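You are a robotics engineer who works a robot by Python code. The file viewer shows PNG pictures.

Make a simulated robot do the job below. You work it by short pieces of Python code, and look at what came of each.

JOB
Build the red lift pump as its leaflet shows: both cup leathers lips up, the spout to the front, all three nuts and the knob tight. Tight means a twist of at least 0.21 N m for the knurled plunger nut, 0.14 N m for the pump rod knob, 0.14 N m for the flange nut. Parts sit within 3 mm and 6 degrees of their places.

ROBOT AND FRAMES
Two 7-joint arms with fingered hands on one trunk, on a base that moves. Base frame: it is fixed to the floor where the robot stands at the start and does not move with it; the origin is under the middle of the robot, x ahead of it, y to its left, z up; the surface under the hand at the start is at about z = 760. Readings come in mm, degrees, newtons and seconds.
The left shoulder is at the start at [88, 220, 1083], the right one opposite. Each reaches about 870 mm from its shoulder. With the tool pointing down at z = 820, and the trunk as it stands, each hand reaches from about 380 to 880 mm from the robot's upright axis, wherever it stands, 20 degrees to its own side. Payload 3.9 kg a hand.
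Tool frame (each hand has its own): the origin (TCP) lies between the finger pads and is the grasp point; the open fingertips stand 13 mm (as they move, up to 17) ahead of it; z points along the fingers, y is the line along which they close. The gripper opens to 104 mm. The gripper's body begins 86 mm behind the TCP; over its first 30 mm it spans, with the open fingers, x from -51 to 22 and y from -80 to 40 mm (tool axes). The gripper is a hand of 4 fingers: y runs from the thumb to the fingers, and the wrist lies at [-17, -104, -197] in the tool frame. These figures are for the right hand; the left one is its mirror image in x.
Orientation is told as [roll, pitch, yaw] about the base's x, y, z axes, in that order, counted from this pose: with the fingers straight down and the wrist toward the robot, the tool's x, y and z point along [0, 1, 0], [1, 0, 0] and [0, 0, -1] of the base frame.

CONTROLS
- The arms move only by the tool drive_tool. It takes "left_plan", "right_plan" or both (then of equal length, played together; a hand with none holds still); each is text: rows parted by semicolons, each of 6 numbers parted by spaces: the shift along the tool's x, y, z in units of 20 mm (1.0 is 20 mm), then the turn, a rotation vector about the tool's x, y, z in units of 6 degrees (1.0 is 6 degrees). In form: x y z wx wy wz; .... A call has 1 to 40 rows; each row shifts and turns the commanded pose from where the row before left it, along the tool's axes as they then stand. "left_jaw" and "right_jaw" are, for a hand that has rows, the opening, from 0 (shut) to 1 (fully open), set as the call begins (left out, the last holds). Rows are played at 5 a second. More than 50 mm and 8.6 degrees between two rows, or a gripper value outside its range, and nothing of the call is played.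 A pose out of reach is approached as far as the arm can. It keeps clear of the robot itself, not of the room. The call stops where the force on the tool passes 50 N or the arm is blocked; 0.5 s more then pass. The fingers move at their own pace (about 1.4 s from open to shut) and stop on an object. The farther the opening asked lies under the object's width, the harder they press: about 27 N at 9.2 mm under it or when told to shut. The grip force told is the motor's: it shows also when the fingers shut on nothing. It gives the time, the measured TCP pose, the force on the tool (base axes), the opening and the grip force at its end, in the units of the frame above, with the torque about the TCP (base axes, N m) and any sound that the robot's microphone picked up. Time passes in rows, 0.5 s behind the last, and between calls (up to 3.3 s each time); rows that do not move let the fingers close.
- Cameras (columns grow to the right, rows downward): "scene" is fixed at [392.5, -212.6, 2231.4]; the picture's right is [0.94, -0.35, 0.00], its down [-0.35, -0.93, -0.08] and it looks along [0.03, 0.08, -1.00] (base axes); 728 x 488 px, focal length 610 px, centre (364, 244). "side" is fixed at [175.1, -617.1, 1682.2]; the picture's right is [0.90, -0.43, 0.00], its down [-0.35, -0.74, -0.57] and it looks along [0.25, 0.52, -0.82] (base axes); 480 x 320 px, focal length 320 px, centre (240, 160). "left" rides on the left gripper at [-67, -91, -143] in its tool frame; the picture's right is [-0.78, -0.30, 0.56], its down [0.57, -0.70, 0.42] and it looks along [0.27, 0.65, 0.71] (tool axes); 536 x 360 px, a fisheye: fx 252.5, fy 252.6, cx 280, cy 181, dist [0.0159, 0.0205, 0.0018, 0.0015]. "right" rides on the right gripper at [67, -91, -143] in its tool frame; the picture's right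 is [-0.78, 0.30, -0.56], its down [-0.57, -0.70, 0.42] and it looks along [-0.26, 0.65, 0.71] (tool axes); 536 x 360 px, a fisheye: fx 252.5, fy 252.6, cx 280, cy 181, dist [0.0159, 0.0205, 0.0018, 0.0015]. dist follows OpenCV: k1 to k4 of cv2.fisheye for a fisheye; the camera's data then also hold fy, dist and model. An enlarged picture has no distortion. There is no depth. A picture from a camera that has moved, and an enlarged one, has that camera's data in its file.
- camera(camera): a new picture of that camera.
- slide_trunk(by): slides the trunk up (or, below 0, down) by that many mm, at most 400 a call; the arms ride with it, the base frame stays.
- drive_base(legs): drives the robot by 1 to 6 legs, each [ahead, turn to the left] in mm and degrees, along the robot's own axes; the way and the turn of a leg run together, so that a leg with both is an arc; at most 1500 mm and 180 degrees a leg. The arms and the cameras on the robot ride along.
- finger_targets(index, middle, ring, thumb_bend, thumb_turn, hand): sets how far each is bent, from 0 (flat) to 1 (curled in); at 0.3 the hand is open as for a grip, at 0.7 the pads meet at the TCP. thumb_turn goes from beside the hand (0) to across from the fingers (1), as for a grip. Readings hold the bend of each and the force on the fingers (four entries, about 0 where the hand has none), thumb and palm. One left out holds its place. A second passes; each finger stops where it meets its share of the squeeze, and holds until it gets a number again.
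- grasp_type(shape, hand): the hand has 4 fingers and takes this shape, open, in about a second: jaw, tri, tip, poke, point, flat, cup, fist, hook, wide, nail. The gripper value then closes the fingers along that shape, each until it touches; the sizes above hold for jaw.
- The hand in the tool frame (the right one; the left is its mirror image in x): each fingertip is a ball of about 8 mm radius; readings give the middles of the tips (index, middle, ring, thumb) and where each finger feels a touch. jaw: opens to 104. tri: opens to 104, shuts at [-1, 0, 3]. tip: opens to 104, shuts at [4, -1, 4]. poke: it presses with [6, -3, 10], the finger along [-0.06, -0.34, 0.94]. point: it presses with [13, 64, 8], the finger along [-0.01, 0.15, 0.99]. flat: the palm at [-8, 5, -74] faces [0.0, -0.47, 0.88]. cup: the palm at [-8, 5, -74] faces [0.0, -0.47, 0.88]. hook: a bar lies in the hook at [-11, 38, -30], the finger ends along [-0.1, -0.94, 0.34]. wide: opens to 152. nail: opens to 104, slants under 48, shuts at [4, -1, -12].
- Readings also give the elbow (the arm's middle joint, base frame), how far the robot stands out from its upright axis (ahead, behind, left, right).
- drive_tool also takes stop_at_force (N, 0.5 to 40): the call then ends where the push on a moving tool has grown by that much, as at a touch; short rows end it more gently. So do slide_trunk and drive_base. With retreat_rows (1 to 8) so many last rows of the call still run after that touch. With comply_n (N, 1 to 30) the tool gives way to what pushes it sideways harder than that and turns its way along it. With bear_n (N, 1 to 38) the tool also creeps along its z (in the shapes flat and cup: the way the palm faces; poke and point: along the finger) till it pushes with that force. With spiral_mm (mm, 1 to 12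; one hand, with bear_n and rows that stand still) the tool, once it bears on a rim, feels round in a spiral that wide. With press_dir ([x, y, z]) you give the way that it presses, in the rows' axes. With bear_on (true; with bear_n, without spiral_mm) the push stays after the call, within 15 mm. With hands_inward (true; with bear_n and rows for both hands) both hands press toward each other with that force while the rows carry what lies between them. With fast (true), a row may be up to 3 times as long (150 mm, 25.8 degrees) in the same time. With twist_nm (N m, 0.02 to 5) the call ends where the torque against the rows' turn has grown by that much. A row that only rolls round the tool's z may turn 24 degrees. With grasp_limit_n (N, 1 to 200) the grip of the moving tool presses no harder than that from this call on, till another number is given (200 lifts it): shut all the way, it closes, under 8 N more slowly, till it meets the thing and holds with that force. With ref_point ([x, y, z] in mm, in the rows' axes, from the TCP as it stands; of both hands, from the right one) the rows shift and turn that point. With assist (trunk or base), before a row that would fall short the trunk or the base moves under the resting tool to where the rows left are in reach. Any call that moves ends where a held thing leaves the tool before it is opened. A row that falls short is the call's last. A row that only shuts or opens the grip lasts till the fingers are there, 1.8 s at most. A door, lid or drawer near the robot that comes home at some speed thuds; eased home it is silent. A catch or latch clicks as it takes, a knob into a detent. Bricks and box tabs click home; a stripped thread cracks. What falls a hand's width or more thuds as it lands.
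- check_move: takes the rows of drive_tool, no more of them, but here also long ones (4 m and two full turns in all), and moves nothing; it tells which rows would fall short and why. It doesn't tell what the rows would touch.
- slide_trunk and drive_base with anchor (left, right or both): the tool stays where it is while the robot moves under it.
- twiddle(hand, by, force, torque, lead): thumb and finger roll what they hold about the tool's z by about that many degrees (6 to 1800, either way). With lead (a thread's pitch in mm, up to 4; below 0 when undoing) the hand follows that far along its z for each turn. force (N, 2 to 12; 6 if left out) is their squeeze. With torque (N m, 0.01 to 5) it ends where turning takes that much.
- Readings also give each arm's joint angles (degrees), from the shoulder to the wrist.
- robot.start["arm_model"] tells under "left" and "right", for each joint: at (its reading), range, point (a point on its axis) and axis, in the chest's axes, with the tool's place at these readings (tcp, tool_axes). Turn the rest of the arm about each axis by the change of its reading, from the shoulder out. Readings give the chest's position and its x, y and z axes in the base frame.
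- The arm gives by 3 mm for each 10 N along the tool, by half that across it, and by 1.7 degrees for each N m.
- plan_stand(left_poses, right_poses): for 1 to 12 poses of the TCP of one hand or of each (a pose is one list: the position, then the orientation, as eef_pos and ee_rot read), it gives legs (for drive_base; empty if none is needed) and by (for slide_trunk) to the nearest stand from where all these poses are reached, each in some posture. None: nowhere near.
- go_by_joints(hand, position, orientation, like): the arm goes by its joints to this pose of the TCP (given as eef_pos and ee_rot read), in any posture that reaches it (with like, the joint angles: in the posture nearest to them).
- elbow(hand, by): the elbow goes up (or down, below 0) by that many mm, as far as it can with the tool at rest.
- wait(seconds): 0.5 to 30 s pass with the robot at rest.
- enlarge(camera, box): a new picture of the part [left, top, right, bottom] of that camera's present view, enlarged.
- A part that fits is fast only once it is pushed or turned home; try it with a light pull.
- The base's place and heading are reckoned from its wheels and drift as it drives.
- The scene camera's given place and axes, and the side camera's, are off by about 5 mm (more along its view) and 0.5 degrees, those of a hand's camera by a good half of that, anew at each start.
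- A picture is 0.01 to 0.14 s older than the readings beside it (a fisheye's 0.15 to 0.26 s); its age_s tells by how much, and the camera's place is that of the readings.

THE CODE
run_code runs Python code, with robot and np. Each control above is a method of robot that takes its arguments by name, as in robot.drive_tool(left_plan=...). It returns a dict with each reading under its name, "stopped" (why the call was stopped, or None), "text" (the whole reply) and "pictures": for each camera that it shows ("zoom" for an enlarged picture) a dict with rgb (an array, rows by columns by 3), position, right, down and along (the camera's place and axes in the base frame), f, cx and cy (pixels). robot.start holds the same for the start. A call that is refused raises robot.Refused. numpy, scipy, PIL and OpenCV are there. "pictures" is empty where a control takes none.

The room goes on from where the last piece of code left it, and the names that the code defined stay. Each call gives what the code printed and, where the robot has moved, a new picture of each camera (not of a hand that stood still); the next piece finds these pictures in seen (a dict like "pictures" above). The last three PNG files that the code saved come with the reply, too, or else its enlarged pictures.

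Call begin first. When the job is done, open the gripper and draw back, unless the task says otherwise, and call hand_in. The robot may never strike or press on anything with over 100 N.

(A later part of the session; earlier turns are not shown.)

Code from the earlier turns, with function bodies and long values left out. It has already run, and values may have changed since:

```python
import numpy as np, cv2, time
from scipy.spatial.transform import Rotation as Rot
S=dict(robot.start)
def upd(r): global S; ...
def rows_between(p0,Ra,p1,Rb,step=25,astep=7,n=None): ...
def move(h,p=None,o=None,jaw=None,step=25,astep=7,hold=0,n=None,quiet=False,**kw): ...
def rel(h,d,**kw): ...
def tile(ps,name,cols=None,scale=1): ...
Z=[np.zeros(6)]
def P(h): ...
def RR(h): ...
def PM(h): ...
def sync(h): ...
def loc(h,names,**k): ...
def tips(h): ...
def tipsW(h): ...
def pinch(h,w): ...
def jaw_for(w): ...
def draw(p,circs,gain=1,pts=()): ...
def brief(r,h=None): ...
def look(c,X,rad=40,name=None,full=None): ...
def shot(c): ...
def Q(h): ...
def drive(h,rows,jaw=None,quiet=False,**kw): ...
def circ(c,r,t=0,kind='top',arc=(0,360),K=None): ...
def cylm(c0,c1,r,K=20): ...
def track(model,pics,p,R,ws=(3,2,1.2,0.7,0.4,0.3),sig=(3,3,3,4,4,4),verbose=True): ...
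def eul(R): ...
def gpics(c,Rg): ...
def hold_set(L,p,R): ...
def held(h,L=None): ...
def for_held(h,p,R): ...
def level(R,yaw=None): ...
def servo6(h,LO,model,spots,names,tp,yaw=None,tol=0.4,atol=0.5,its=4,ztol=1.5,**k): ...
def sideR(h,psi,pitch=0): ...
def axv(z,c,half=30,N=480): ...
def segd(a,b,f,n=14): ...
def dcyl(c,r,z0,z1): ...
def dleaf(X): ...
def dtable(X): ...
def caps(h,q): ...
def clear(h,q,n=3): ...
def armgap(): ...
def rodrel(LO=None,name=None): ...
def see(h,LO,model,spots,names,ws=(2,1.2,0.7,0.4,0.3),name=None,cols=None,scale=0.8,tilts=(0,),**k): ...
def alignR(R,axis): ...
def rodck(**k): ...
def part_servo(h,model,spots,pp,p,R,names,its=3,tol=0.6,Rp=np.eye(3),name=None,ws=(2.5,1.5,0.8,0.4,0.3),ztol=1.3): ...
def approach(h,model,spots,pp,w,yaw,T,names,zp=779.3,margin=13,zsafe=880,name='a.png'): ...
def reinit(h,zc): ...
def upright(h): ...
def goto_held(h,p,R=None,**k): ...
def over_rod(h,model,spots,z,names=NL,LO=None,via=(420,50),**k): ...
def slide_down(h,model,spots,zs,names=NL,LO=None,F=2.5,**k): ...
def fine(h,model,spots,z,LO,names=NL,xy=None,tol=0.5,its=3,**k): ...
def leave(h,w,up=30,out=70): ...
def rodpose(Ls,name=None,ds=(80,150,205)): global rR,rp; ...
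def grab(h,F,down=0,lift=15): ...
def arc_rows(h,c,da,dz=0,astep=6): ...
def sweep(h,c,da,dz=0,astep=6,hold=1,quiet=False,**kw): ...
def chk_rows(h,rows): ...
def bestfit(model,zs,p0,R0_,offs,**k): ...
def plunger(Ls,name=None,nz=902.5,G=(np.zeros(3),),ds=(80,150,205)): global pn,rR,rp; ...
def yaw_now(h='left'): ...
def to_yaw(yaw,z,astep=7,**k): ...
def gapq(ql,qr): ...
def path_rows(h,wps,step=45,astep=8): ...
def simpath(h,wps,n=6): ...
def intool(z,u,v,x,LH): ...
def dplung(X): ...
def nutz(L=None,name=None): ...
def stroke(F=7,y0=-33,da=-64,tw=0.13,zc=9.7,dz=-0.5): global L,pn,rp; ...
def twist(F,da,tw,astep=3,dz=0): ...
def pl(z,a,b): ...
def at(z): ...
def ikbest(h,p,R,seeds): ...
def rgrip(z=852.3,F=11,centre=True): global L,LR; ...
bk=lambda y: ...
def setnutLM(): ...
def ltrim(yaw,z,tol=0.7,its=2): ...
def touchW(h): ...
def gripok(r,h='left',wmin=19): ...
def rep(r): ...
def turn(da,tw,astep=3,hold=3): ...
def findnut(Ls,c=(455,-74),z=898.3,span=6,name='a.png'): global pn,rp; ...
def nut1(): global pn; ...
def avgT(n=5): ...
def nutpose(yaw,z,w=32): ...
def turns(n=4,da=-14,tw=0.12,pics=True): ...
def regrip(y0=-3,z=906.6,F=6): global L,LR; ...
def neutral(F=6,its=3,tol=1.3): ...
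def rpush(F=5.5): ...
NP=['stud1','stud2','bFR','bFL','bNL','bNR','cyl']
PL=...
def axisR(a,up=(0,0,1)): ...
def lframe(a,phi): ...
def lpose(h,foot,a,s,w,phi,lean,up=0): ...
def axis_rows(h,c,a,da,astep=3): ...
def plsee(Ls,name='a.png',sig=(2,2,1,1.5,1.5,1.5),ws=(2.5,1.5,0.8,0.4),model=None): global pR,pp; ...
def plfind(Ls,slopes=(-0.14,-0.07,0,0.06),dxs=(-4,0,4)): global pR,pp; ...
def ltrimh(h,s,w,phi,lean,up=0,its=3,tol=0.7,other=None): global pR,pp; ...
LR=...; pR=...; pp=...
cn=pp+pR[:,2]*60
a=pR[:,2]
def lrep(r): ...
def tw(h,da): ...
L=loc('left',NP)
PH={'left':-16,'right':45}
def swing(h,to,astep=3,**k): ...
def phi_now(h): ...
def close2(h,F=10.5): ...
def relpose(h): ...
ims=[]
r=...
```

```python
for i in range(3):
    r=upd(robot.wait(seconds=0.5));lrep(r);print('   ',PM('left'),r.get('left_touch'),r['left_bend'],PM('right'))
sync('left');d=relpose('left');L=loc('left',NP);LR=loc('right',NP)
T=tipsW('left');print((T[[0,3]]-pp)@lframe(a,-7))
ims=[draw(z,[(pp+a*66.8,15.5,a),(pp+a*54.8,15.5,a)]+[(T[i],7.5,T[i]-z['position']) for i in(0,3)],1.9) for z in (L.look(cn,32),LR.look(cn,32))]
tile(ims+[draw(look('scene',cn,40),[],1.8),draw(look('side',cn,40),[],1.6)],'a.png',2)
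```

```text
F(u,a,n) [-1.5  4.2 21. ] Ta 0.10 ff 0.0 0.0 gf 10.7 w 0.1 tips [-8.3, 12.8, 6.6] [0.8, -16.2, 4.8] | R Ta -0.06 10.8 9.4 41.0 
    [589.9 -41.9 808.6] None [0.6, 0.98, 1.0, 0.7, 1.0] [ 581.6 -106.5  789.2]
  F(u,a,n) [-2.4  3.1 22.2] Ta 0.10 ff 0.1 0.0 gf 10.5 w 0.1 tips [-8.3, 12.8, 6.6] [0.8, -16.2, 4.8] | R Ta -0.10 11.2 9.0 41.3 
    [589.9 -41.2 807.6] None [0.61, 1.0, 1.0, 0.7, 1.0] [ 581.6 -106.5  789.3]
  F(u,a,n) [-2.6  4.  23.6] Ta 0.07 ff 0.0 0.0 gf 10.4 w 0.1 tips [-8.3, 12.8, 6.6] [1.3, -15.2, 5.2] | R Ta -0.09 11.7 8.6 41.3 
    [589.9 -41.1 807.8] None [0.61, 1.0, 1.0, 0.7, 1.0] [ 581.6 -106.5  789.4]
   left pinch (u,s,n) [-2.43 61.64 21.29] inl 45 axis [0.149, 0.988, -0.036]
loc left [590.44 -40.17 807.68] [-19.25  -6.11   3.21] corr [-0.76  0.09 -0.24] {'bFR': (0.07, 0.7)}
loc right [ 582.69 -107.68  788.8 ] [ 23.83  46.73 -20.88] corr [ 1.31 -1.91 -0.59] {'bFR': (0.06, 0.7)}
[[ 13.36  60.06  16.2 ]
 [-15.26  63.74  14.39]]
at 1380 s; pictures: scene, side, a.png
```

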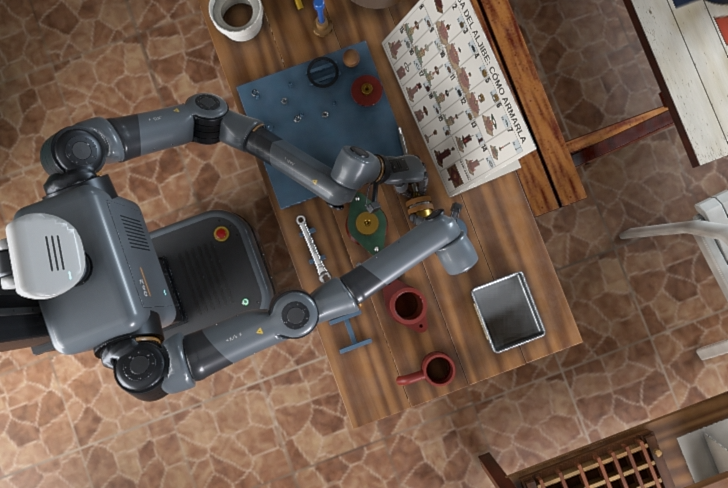

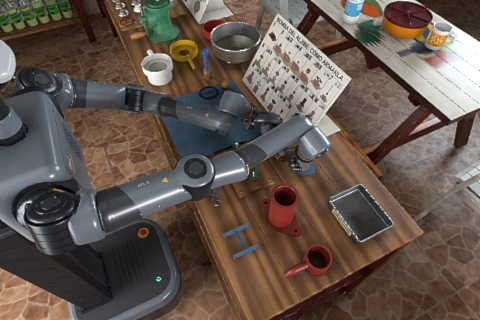

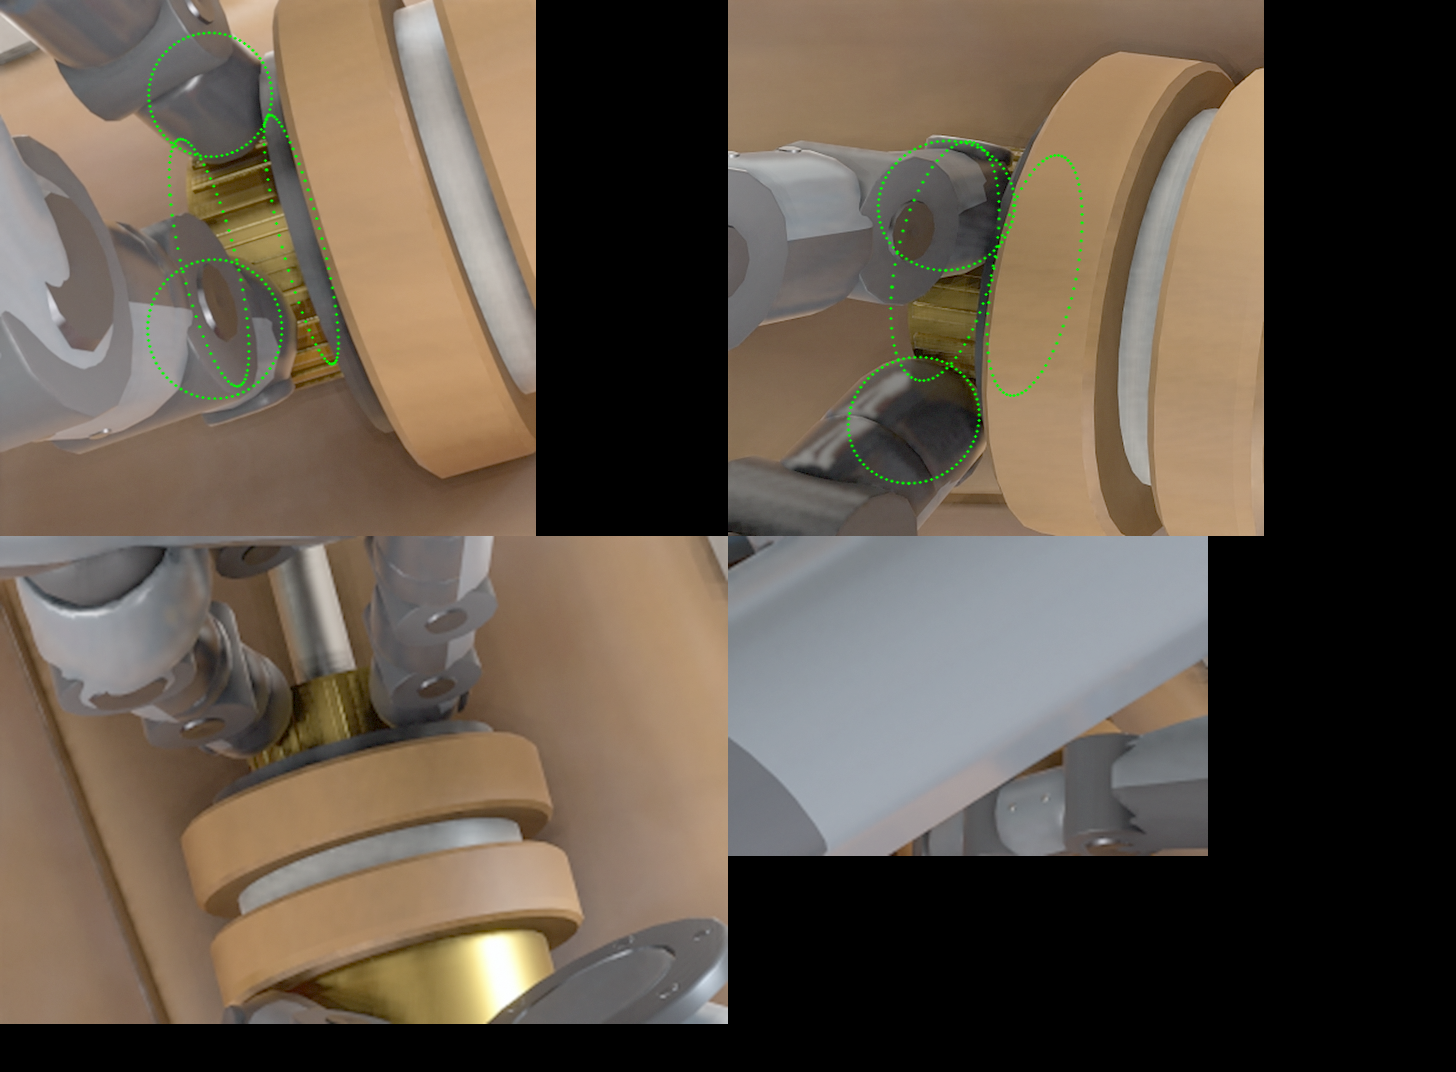

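```python
n_=lframe(a,-7)[:,2]
for i in range(4):
    r=drive('left',rows_between(P('left'),RR('left'),P('left')+n_*6,RR('left'),n=3)+Z,quiet=True);lrep(r);print('   ',PM('left'))
    if np.linalg.norm(r['left_contact_force'])<3: break
r=drive('left',rows_between(P('left'),RR('left'),P('left')+n_*5,RR('left'),n=2)+Z,jaw=jaw_for(44),quiet=True);lrep(r)
sync('left');LR=loc('right',NP);L=loc('left',NP)
PH['left']=phi_now('left');PH['right']=phi_now('right');print(PH)
plsee([LR,L],'a.png',sig=(2,2,1,1.5,1.5,1.5));a=pR[:,2].copy();cn=pp+a*60;relpose('right');print(S['right_gripper_width'])
```

```text
F(u,a,n) [-0.9  4.1 14.9] Ta 0.07 ff 0.0 0.0 gf 10.6 w 0.1 tips [-8.4, 11.9, 7.1] [2.5, -13.6, 3.8] | R Ta -0.04 10.3 10.1 41.3 
    [590.9 -40.4 809.6]
  F(u,a,n) [1.3 2.6 8. ] Ta 0.02 ff 0.0 0.1 gf 10.6 w 0.1 tips [-8.4, 11.9, 7.1] [1.8, -12.4, 3.9] | R Ta 0.03 9.5 10.6 41.3 
    [590.3 -40.5 811. ]
  F(u,a,n) [1.5 2.5 2.7] Ta 0.06 ff 0.1 0.1 gf 10.4 w 0.1 tips [-6.8, 5.6, 5.2] [2.6, -7.5, 2.8] | R Ta -0.02 10.1 9.6 41.4 
    [589.  -39.6 813.4]
L pos [589.2 -39.4 814.9] rot [-18.6  -5.3   3. ] F [0.4 1.4 0.2] T [0.   0.01 0.02] w 0.1 gf 10.4 t 1383.6
  STOPPED: stopped in row 4 (left hand): the held thing left the tool; the commanded pose is now the measured one
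  extra {'stops so far': '1, the hardest at 61 N'}
  F(u,a,n) [0.2 1.4 0.2] Ta 0.02 ff 0.1 0.0 gf 10.4 w 0.1 tips [-6.6, 5.1, 5.2] [3.7, -6.5, 2.2] | R Ta -0.06 9.6 10.0 41.3 stopped in row 4 (left hand): the held thing left the tool; the commanded pose is now the measured one
    [589.2 -39.4 814.9]
  F(u,a,n) [ 0.3 -0.2 -0.1] Ta -0.00 ff 0.1 0.0 gf 0.0 w 43.1 tips [-9.0, 27.9, 3.4] [-1.0, -30.4, 3.9] | R Ta -0.02 9.4 10.1 41.4 
loc right [ 584.68 -108.    788.98] [ 24.09  46.91 -20.56] corr [ 0.04 -2.34  0.23] {'bFR': (0.07, 0.6)}
loc left [587.87 -38.84 817.65] [-18.55  -5.15   2.98] corr [-0.55  0.17 -0.18] {'stud2': (0.05, 0.9), 'bFR': (0.07, 0.7)}
{'left': -7.1801050111787035, 'right': 43.64622371587011}
  plunger [ 586.25 -106.58  788.9 ] axis [0.127, 0.992, -0.002] tip [615.98 126.33 788.52] 141
   right pinch (u,s,n) [-0.29  4.14 -2.5 ] inl 94 axis [0.13, 0.991, 0.024]
41.4
at 1386 s; pictures: scene, left, side, a.png
```

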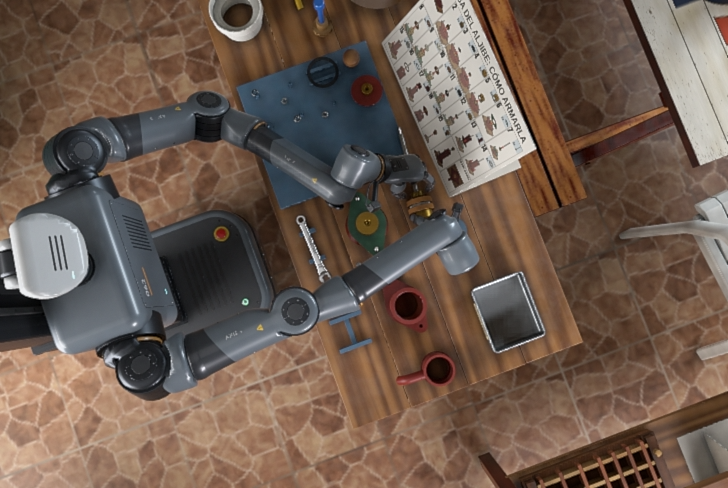

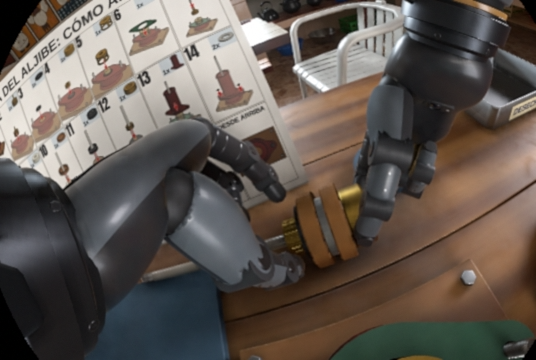

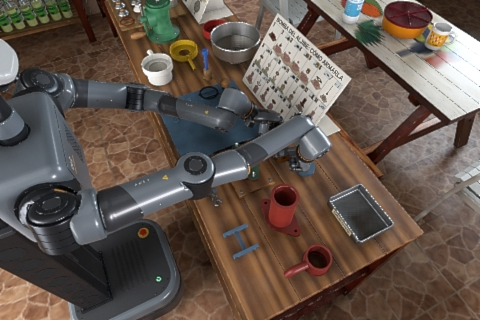

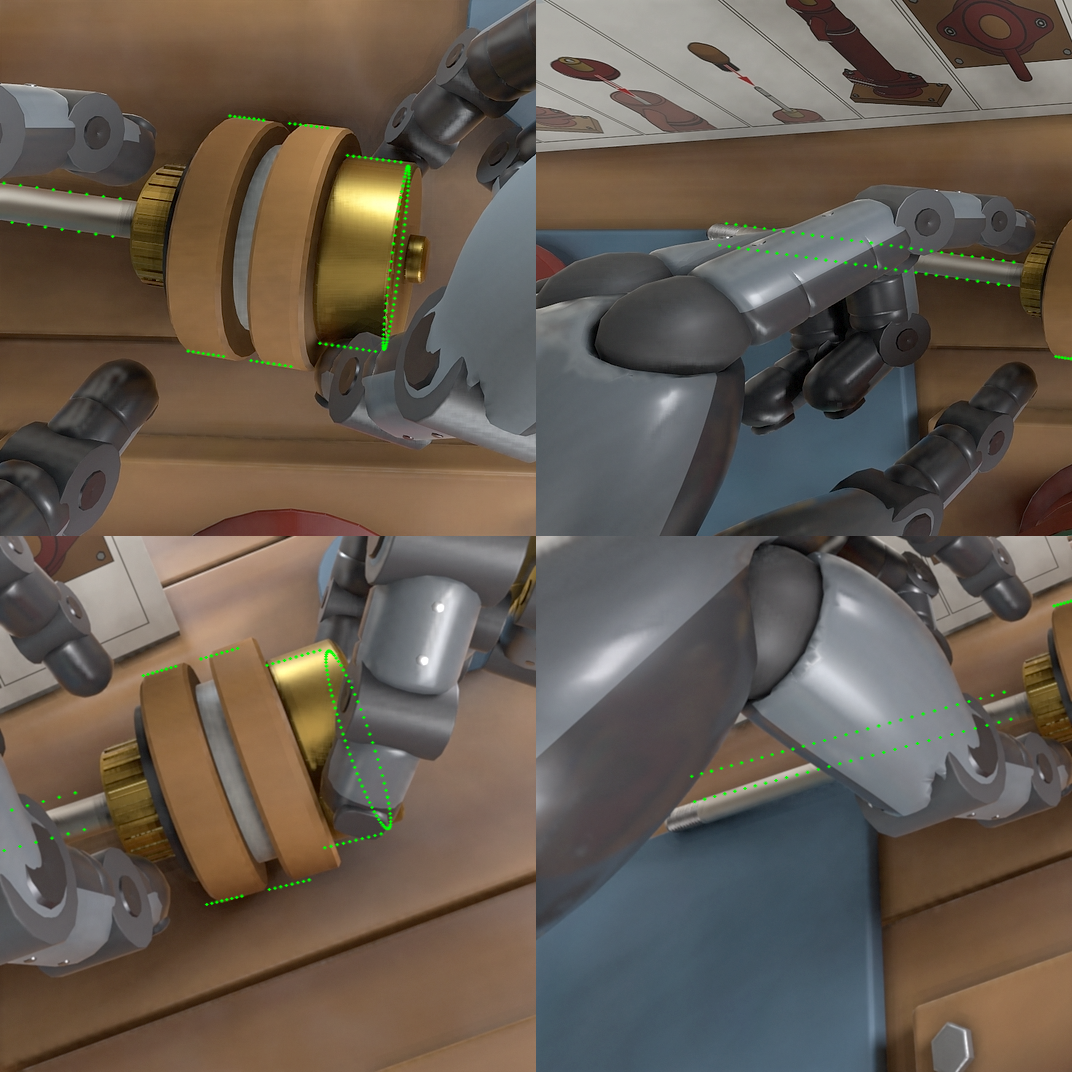

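```python
PL=[circ((0,0,0),23.2),cylm((0,0,2),(0,0,16),24,10),cylm((0,0,22),(0,0,32),30.4,8),cylm((0,0,39),(0,0,48),30.4,8),cylm((0,0,57),(0,0,65),16,6),cylm((0,0,72),(0,0,210),5,30)]
plfind([LR,L],slopes=(-0.07,-0.045,-0.02),dxs=(-2,0,2));a=pR[:,2].copy();cn=pp+a*60
p,R=lpose('left',pp,a,64,32,10,16,up=20);move('left',p,R,step=4,astep=3,hold=1,quiet=True,stop_at_force=3)
p,R=lpose('left',pp,a,63.3,32,10,16,up=-1.5);move('left',p,R,step=3,hold=1,stop_at_force=3)
L,zs,p1,R1=ltrimh('left',62.5,32,10,16,up=-1.5,its=2);PH['left']=10
r=drive('left',Z*3,jaw=0.0,grasp_limit_n=4,quiet=True);lrep(r);print(S['left_touch'])
w0=r['left_gripper_width']
if gripok(r,wmin=22):
    for d in (3.2,6.5):
        r=drive('left',Z*4,jaw=jaw_for(w0-d),grasp_limit_n=200,quiet=True);lrep(r);print(S['left_touch'],PM('left'))
        if not gripok(r,wmin=17): break
upd(robot.wait(seconds=0.5));L=loc('left',NP,verbose=False);tile([draw(L.look(cn,35),[],1.7),draw(look('scene',cn,45),[],1.7)],'a.png')
```

```text
plunger [ 586.72 -108.38  791.72] axis [0.107, 0.991, -0.075] tip [611.94 124.4  774.1 ] 216
L pos [594.9 -40.3 787.5] rot [-18.3  12.2   4.7] F [0.5 0.5 0. ] T [ 0.01 -0.01  0.  ] w 43.1 gf 0.2 t 1389.7
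  extra {'stops so far': '1, the hardest at 61 N'}
   left err [ 0.21 -1.2  -0.7 ] obj shift [ 0.28 -0.55 -1.26] 80 ['bFR']
   left err [ 0.21  0.22 -0.2 ] obj shift [0.45 0.39 0.  ] 82 ['bFR']
  F(u,a,n) [ 0.4 -0.  -0.3] Ta 0.01 ff 3.9 3.6 gf 3.9 w 24.9 tips [-7.3, 19.1, 3.8] [0.0, -22.2, 3.1] | R Ta -0.04 9.4 9.8 41.4 
[[-6.8, 14.3, 3.9], None, None, [-1.6, -15.0, 2.1]]
  F(u,a,n) [ 0.4 -1.1 -0.4] Ta -0.03 ff 7.5 7.3 gf 7.8 w 24.1 tips [-7.3, 19.1, 3.8] [-0.1, -21.1, 2.8] | R Ta 0.03 9.2 9.9 41.4 
[[-7.3, 13.8, 3.6], None, None, [-1.5, -14.1, 3.0]] [594.3 -41.3 788.3]
  F(u,a,n) [ 1.1  0.1 -0.7] Ta 0.00 ff 13.6 13.0 gf 13.0 w 23.1 tips [-7.3, 19.1, 3.8] [1.6, -21.5, 3.2] | R Ta -0.02 9.2 9.9 41.4 
[[-7.0, 14.5, 3.9], None, None, [-1.1, -15.3, 2.8]] [594.3 -41.3 788.3]
at 1396 s; pictures: scene, left, side, a.png
```

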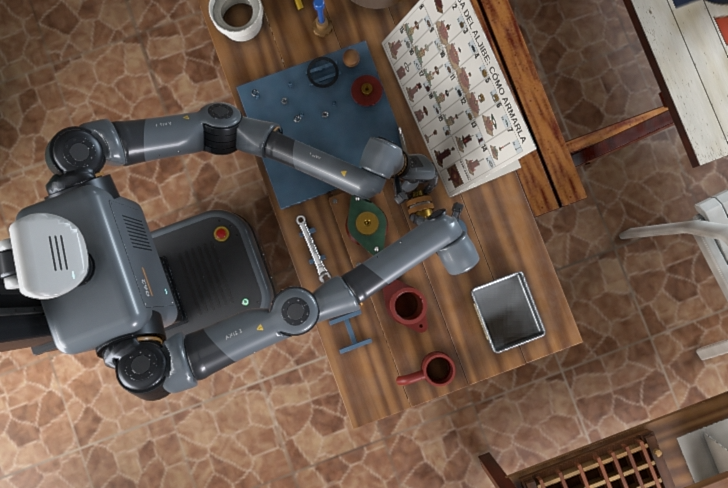

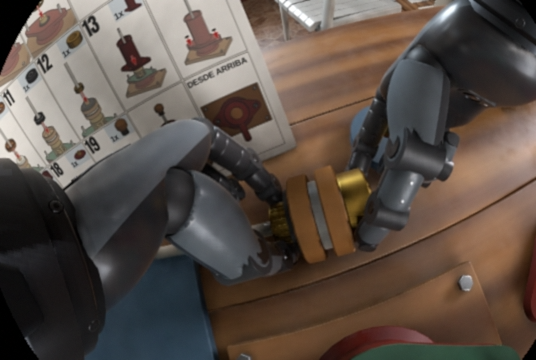

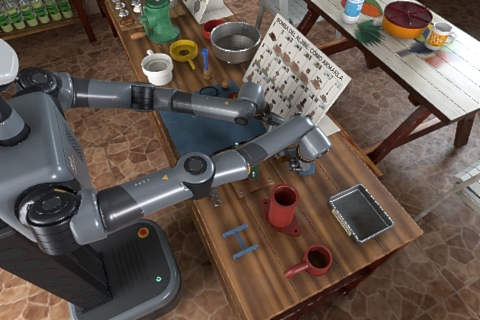

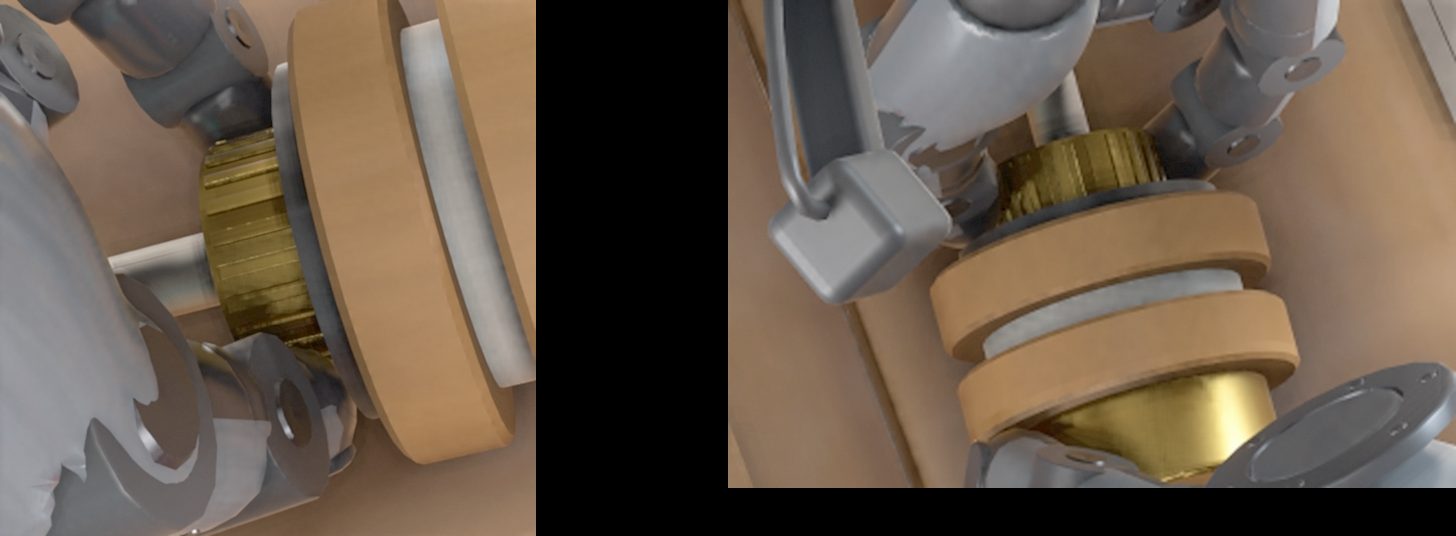

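```python
import os
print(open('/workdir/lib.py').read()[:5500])
for c in ['scene','side','left','right']:
    r=robot.camera(camera=c);globals()['pic_'+c]=r['pictures'][c]
from PIL import Image
def four(name='four.png'):
    ims=[np.asarray(robot.camera(camera=c)['pictures'][c]['rgb']) for c in ['scene','side','left','right']]
    W=Image.new('RGB',(728+536,488+360+10))
    W.paste(Image.fromarray(ims[0]),(0,0));W.paste(Image.fromarray(ims[1]),(728,0));W.paste(Image.fromarray(ims[2]),(0,490));W.paste(Image.fromarray(ims[3]),(600,490));W.save(name)
four()
brief(upd(robot.wait(seconds=0.5)))
```

```text
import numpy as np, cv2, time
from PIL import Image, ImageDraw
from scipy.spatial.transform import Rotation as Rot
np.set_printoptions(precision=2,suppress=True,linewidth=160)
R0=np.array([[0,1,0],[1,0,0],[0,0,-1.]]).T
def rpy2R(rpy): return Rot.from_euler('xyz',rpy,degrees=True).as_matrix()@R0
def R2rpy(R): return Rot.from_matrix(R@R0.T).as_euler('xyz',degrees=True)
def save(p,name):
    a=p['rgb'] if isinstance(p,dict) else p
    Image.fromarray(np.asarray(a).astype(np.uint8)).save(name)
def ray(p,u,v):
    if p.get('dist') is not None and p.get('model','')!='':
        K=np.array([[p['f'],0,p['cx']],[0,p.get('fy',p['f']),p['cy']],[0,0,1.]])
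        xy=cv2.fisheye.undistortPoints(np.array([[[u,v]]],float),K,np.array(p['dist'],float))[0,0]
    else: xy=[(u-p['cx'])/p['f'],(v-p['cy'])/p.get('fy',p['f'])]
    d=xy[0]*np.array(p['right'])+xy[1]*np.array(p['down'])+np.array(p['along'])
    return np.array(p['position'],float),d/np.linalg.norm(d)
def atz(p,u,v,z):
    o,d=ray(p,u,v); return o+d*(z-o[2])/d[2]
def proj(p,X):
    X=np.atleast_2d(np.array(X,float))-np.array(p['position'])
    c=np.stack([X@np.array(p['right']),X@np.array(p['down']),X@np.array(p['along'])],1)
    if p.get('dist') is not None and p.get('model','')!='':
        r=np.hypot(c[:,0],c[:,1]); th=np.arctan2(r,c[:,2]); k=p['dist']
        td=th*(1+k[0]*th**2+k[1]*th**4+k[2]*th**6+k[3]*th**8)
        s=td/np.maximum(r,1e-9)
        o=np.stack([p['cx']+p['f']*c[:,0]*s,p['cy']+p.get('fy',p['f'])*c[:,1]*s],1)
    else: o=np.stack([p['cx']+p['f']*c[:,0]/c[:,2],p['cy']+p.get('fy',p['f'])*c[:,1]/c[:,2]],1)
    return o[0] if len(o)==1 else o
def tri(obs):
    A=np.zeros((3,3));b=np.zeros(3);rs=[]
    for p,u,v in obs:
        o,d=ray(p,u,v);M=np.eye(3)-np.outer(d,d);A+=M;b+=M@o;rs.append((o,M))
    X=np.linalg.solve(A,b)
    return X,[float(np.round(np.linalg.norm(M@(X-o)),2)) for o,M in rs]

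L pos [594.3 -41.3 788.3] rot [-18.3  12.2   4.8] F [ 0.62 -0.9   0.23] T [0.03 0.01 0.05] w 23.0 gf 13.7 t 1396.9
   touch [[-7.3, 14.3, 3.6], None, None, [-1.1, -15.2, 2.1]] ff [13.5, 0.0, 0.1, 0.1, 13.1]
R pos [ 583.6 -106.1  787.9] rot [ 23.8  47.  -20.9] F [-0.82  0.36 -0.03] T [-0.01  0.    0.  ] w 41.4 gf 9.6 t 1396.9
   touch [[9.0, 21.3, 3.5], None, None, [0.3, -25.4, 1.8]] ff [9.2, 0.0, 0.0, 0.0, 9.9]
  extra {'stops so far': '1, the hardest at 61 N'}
at 1397 s; pictures: scene, side, four.png
```

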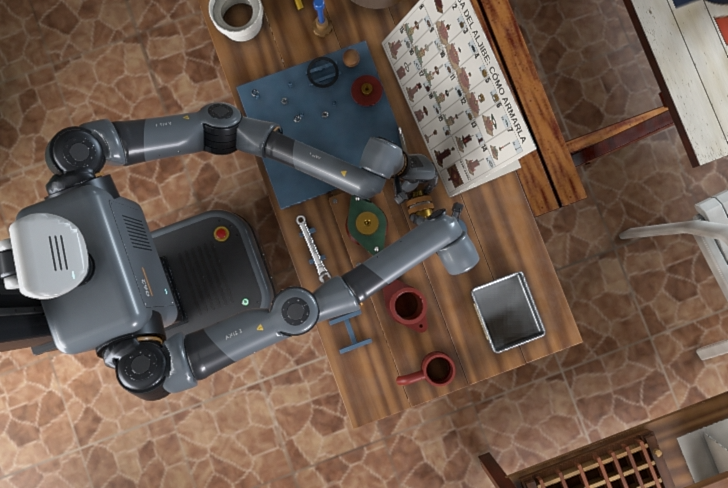

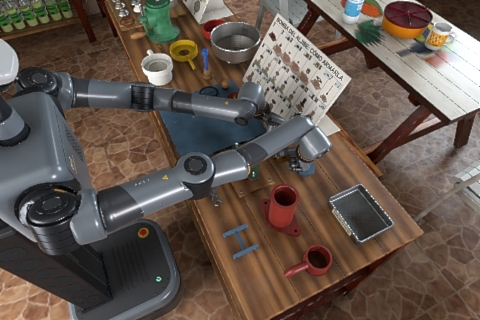

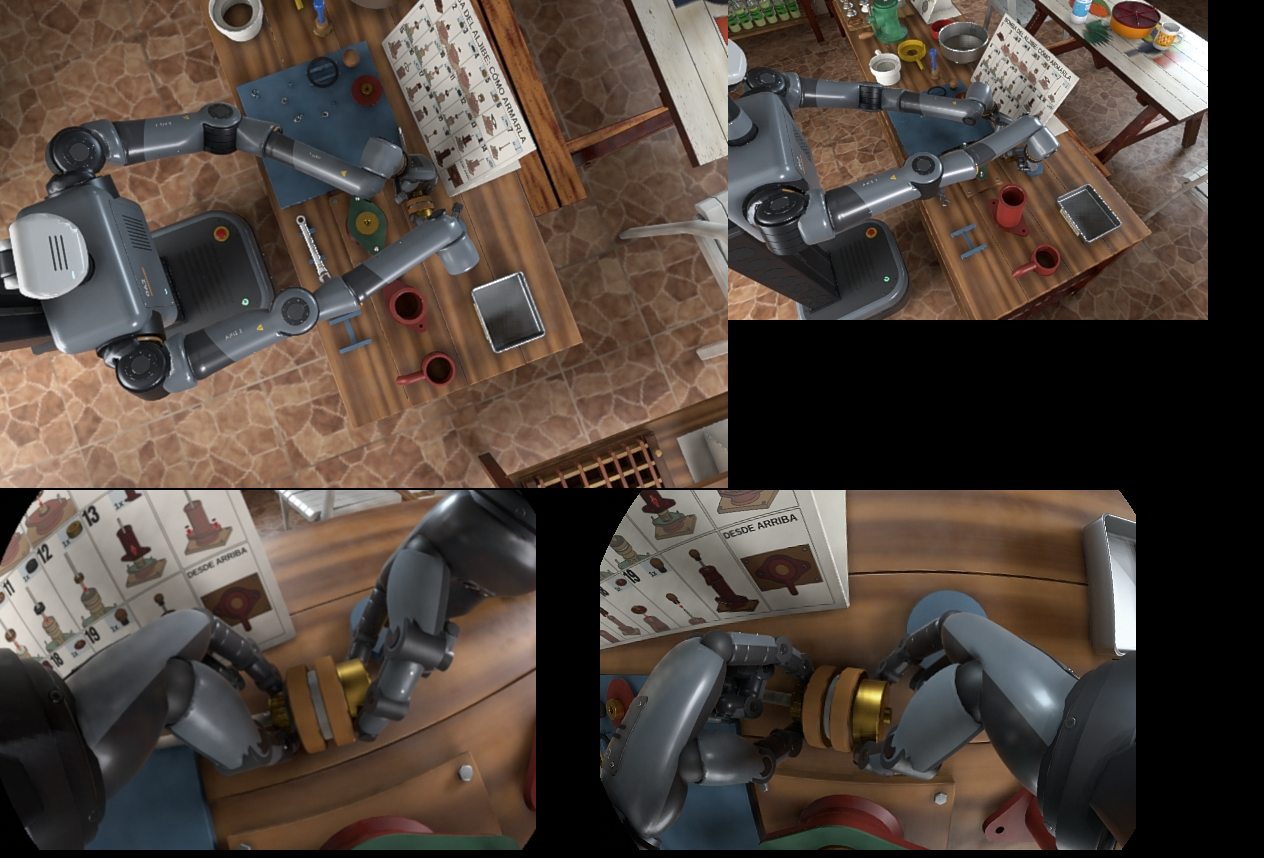

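```python
r=drive('right',Z*4,jaw=jaw_for(36.5),grasp_limit_n=200,quiet=True);lrep(r);print(S['right_touch'],tips('right')[[0,3]])
r=drive('left',Z*4,jaw=jaw_for(15.2),grasp_limit_n=200,quiet=True);lrep(r);print(S['left_touch'])
r=upd(robot.wait(seconds=1));lrep(r)
four()
```

```text
F(u,a,n) [ 0.2  0.2 -0.7] Ta -0.03 ff 14.4 14.0 gf 14.4 w 23.1 tips [-8.2, 17.3, 4.5] [0.7, -21.0, 2.4] | R Ta -0.02 10.1 10.6 40.0 
[[8.7, 21.0, 4.1], None, None, [1.9, -25.1, 1.6]] [[  9.2  25.9   3.4]
 [ -0.9 -31.1   2.6]]
  F(u,a,n) [-0.2 -1.   0.1] Ta -0.01 ff 18.6 18.5 gf 17.7 w 20.9 tips [-8.2, 17.3, 4.5] [0.7, -21.0, 2.4] | R Ta -0.02 9.8 10.0 40.0 
[[-6.3, 14.6, 4.0], None, None, [-1.1, -14.9, 3.0]]
  F(u,a,n) [ 0.2 -0.1 -0.8] Ta -0.00 ff 20.1 19.6 gf 19.2 w 22.0 tips [-8.2, 17.3, 4.5] [0.7, -21.0, 2.4] | R Ta -0.04 9.6 10.2 40.0
at 1400 s; pictures: scene, side, four.png
```

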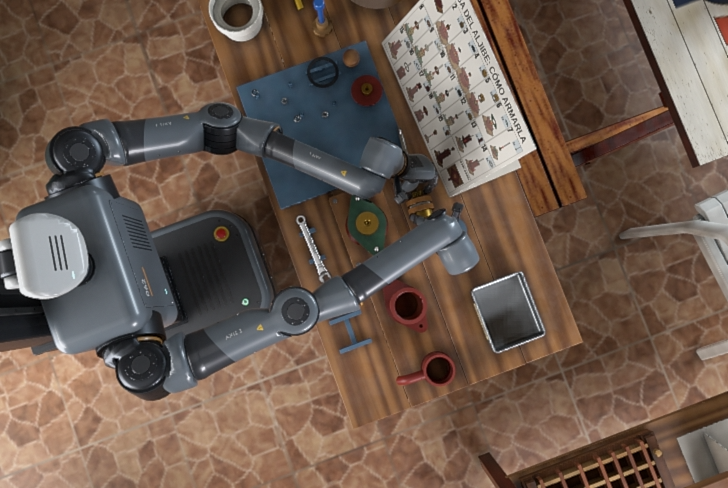

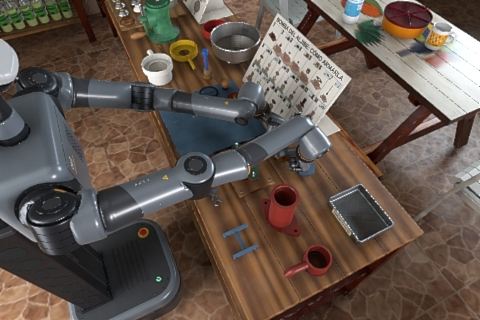

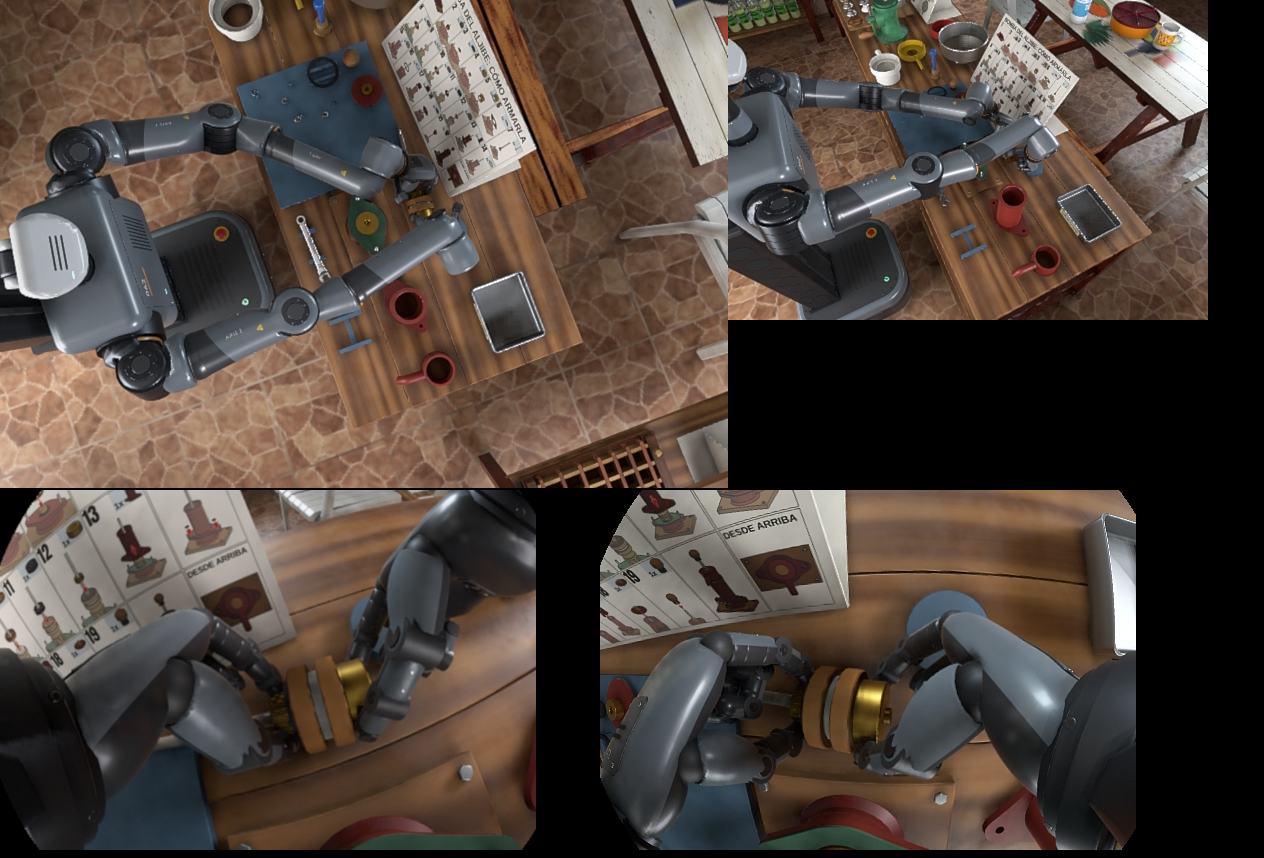

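```python
r=drive('right',Z*4,jaw=jaw_for(33.0),grasp_limit_n=200,quiet=True);lrep(r);print(S['right_touch'],tips('right')[[0,3]])
if gripok(r,'right',34) and gripok(r,'left',17):
    for to in (4,-2,-8):
        r=swing('left',to,astep=1.5,twist_nm=0.2);Ta=lrep(r)
        if r['stopped'] or not gripok(r,'left',17) or not gripok(r,'right',34) or abs(Ta)>0.2: break
print(PH)
four()
```

```text
F(u,a,n) [ 0.8 -0.6  0.9] Ta 0.02 ff 20.0 19.9 gf 19.3 w 22.0 tips [-8.2, 17.3, 4.5] [0.7, -21.0, 2.4] | R Ta -0.05 14.5 14.7 38.2 
[[9.4, 22.3, 3.9], None, None, [0.9, -24.1, 1.5]] [[  9.3  26.5   5. ]
 [  0.5 -29.6   3.4]]
  F(u,a,n) [-2.3 -0.2 -0.4] Ta 0.11 ff 19.6 20.7 gf 19.6 w 22.0 tips [-8.2, 17.3, 4.5] [0.7, -21.0, 2.4] | R Ta -0.07 15.6 15.6 38.5 
  F(u,a,n) [-1.3  0.3  0.2] Ta 0.13 ff 20.1 20.7 gf 19.1 w 22.0 tips [-8.2, 17.3, 4.5] [0.7, -21.0, 2.4] | R Ta -0.11 16.2 16.5 38.3 
  F(u,a,n) [ 0.1 -0.2  1.1] Ta 0.14 ff 20.2 21.1 gf 19.1 w 22.0 tips [-8.2, 17.3, 4.5] [0.7, -21.0, 2.4] | R Ta -0.09 16.0 16.4 38.3 
{'left': -8, 'right': 43.64622371587011}
at 1407 s; pictures: scene, left, side, four.png
```

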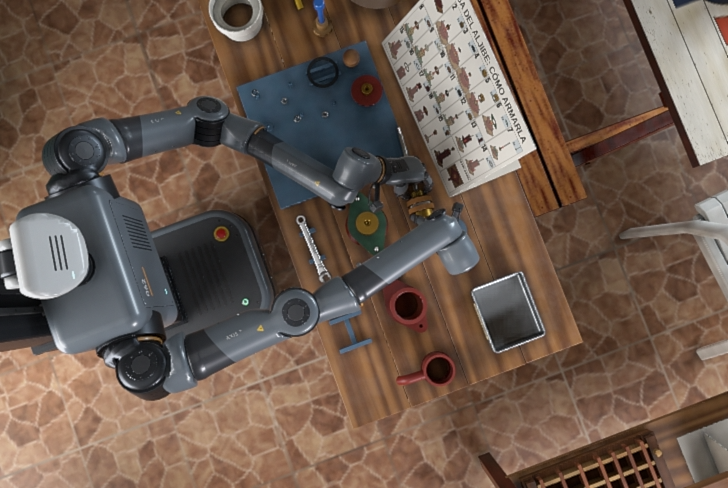

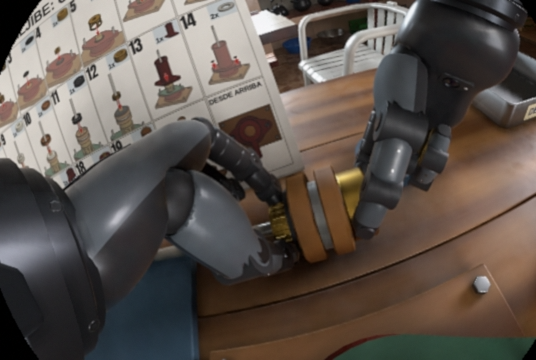

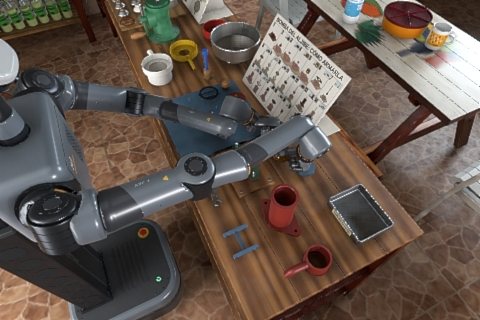

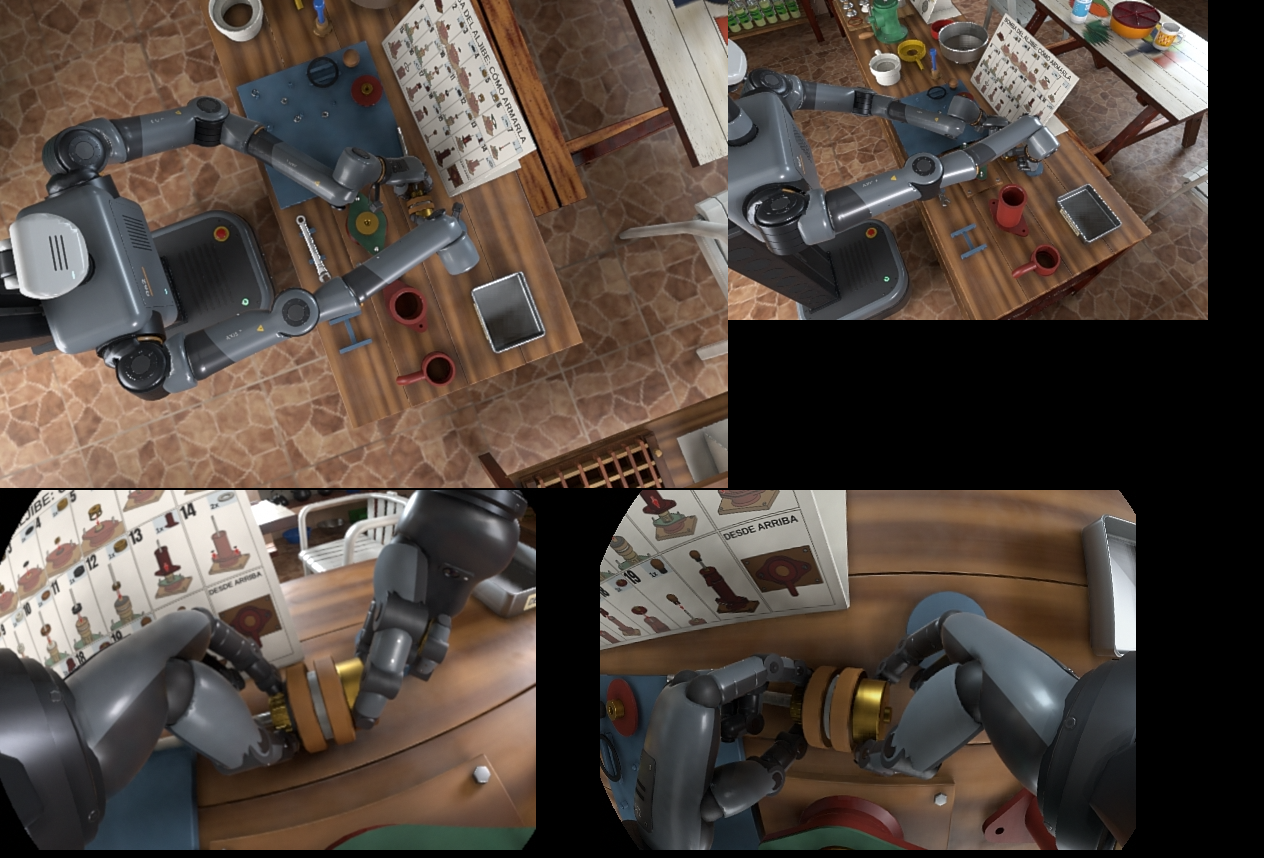

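```python
def meanT(n=4):
    A=[]
    for i in range(n):
        r=upd(robot.wait(seconds=0.5))
        A.append([np.array(r[h+'_torque'])@a+np.cross((PM(h)-pp)/1000,r[h+'_contact_force'])@a for h in('left','right')])
    A=np.array(A);print('  mean Ta L %.3f R %.3f  (sd %.3f %.3f)'%(*A.mean(0),*A.std(0)));return A.mean(0)
def nutpics():
    return [look('left',pp+a*58,30),look('right',pp+a*58,30),look('right',pp+a*5,35)]
z0=nutpics();meanT()
print(clear('left',Q('left')),armgap())
for to in (-12,-16):
    r=swing('left',to,astep=1.5,twist_nm=0.15);Ta=lrep(r)
    if r['stopped'] or not gripok(r,'left',17) or not gripok(r,'right',34) or abs(Ta)>0.24: break
meanT()
print(clear('left',Q('left')),armgap())
z1=nutpics()
tile([draw(z,[],1.5) for z in z0+z1],'a.png',3,0.8)
```

```text
mean Ta L 0.150 R -0.127  (sd 0.030 0.007)
[(25, 'neck', 's1'), (33, 'palm', 's1'), (34, 'neck', 'flange')] [(84, 'cam', 'neck'), (92, 'cam', 'palm')]
  F(u,a,n) [-0.5  0.8  0.7] Ta 0.17 ff 20.5 21.2 gf 19.0 w 22.0 tips [-8.2, 17.3, 4.5] [0.7, -21.0, 2.4] | R Ta -0.13 16.1 16.4 38.3 
  F(u,a,n) [-0.6 -1.3  0.1] Ta 0.17 ff 20.3 21.5 gf 19.5 w 22.0 tips [-8.2, 17.3, 4.5] [0.7, -21.0, 2.4] | R Ta -0.18 16.4 16.2 38.3 
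  mean Ta L 0.178 R -0.152  (sd 0.019 0.025)
[(6, 'neck', 's1'), (14, 'palm', 's1'), (19, 'neck', 'flange')] [(96, 'cam', 'neck'), (104, 'cam', 'palm')]
at 1414 s; pictures: scene, left, side, a.png
```

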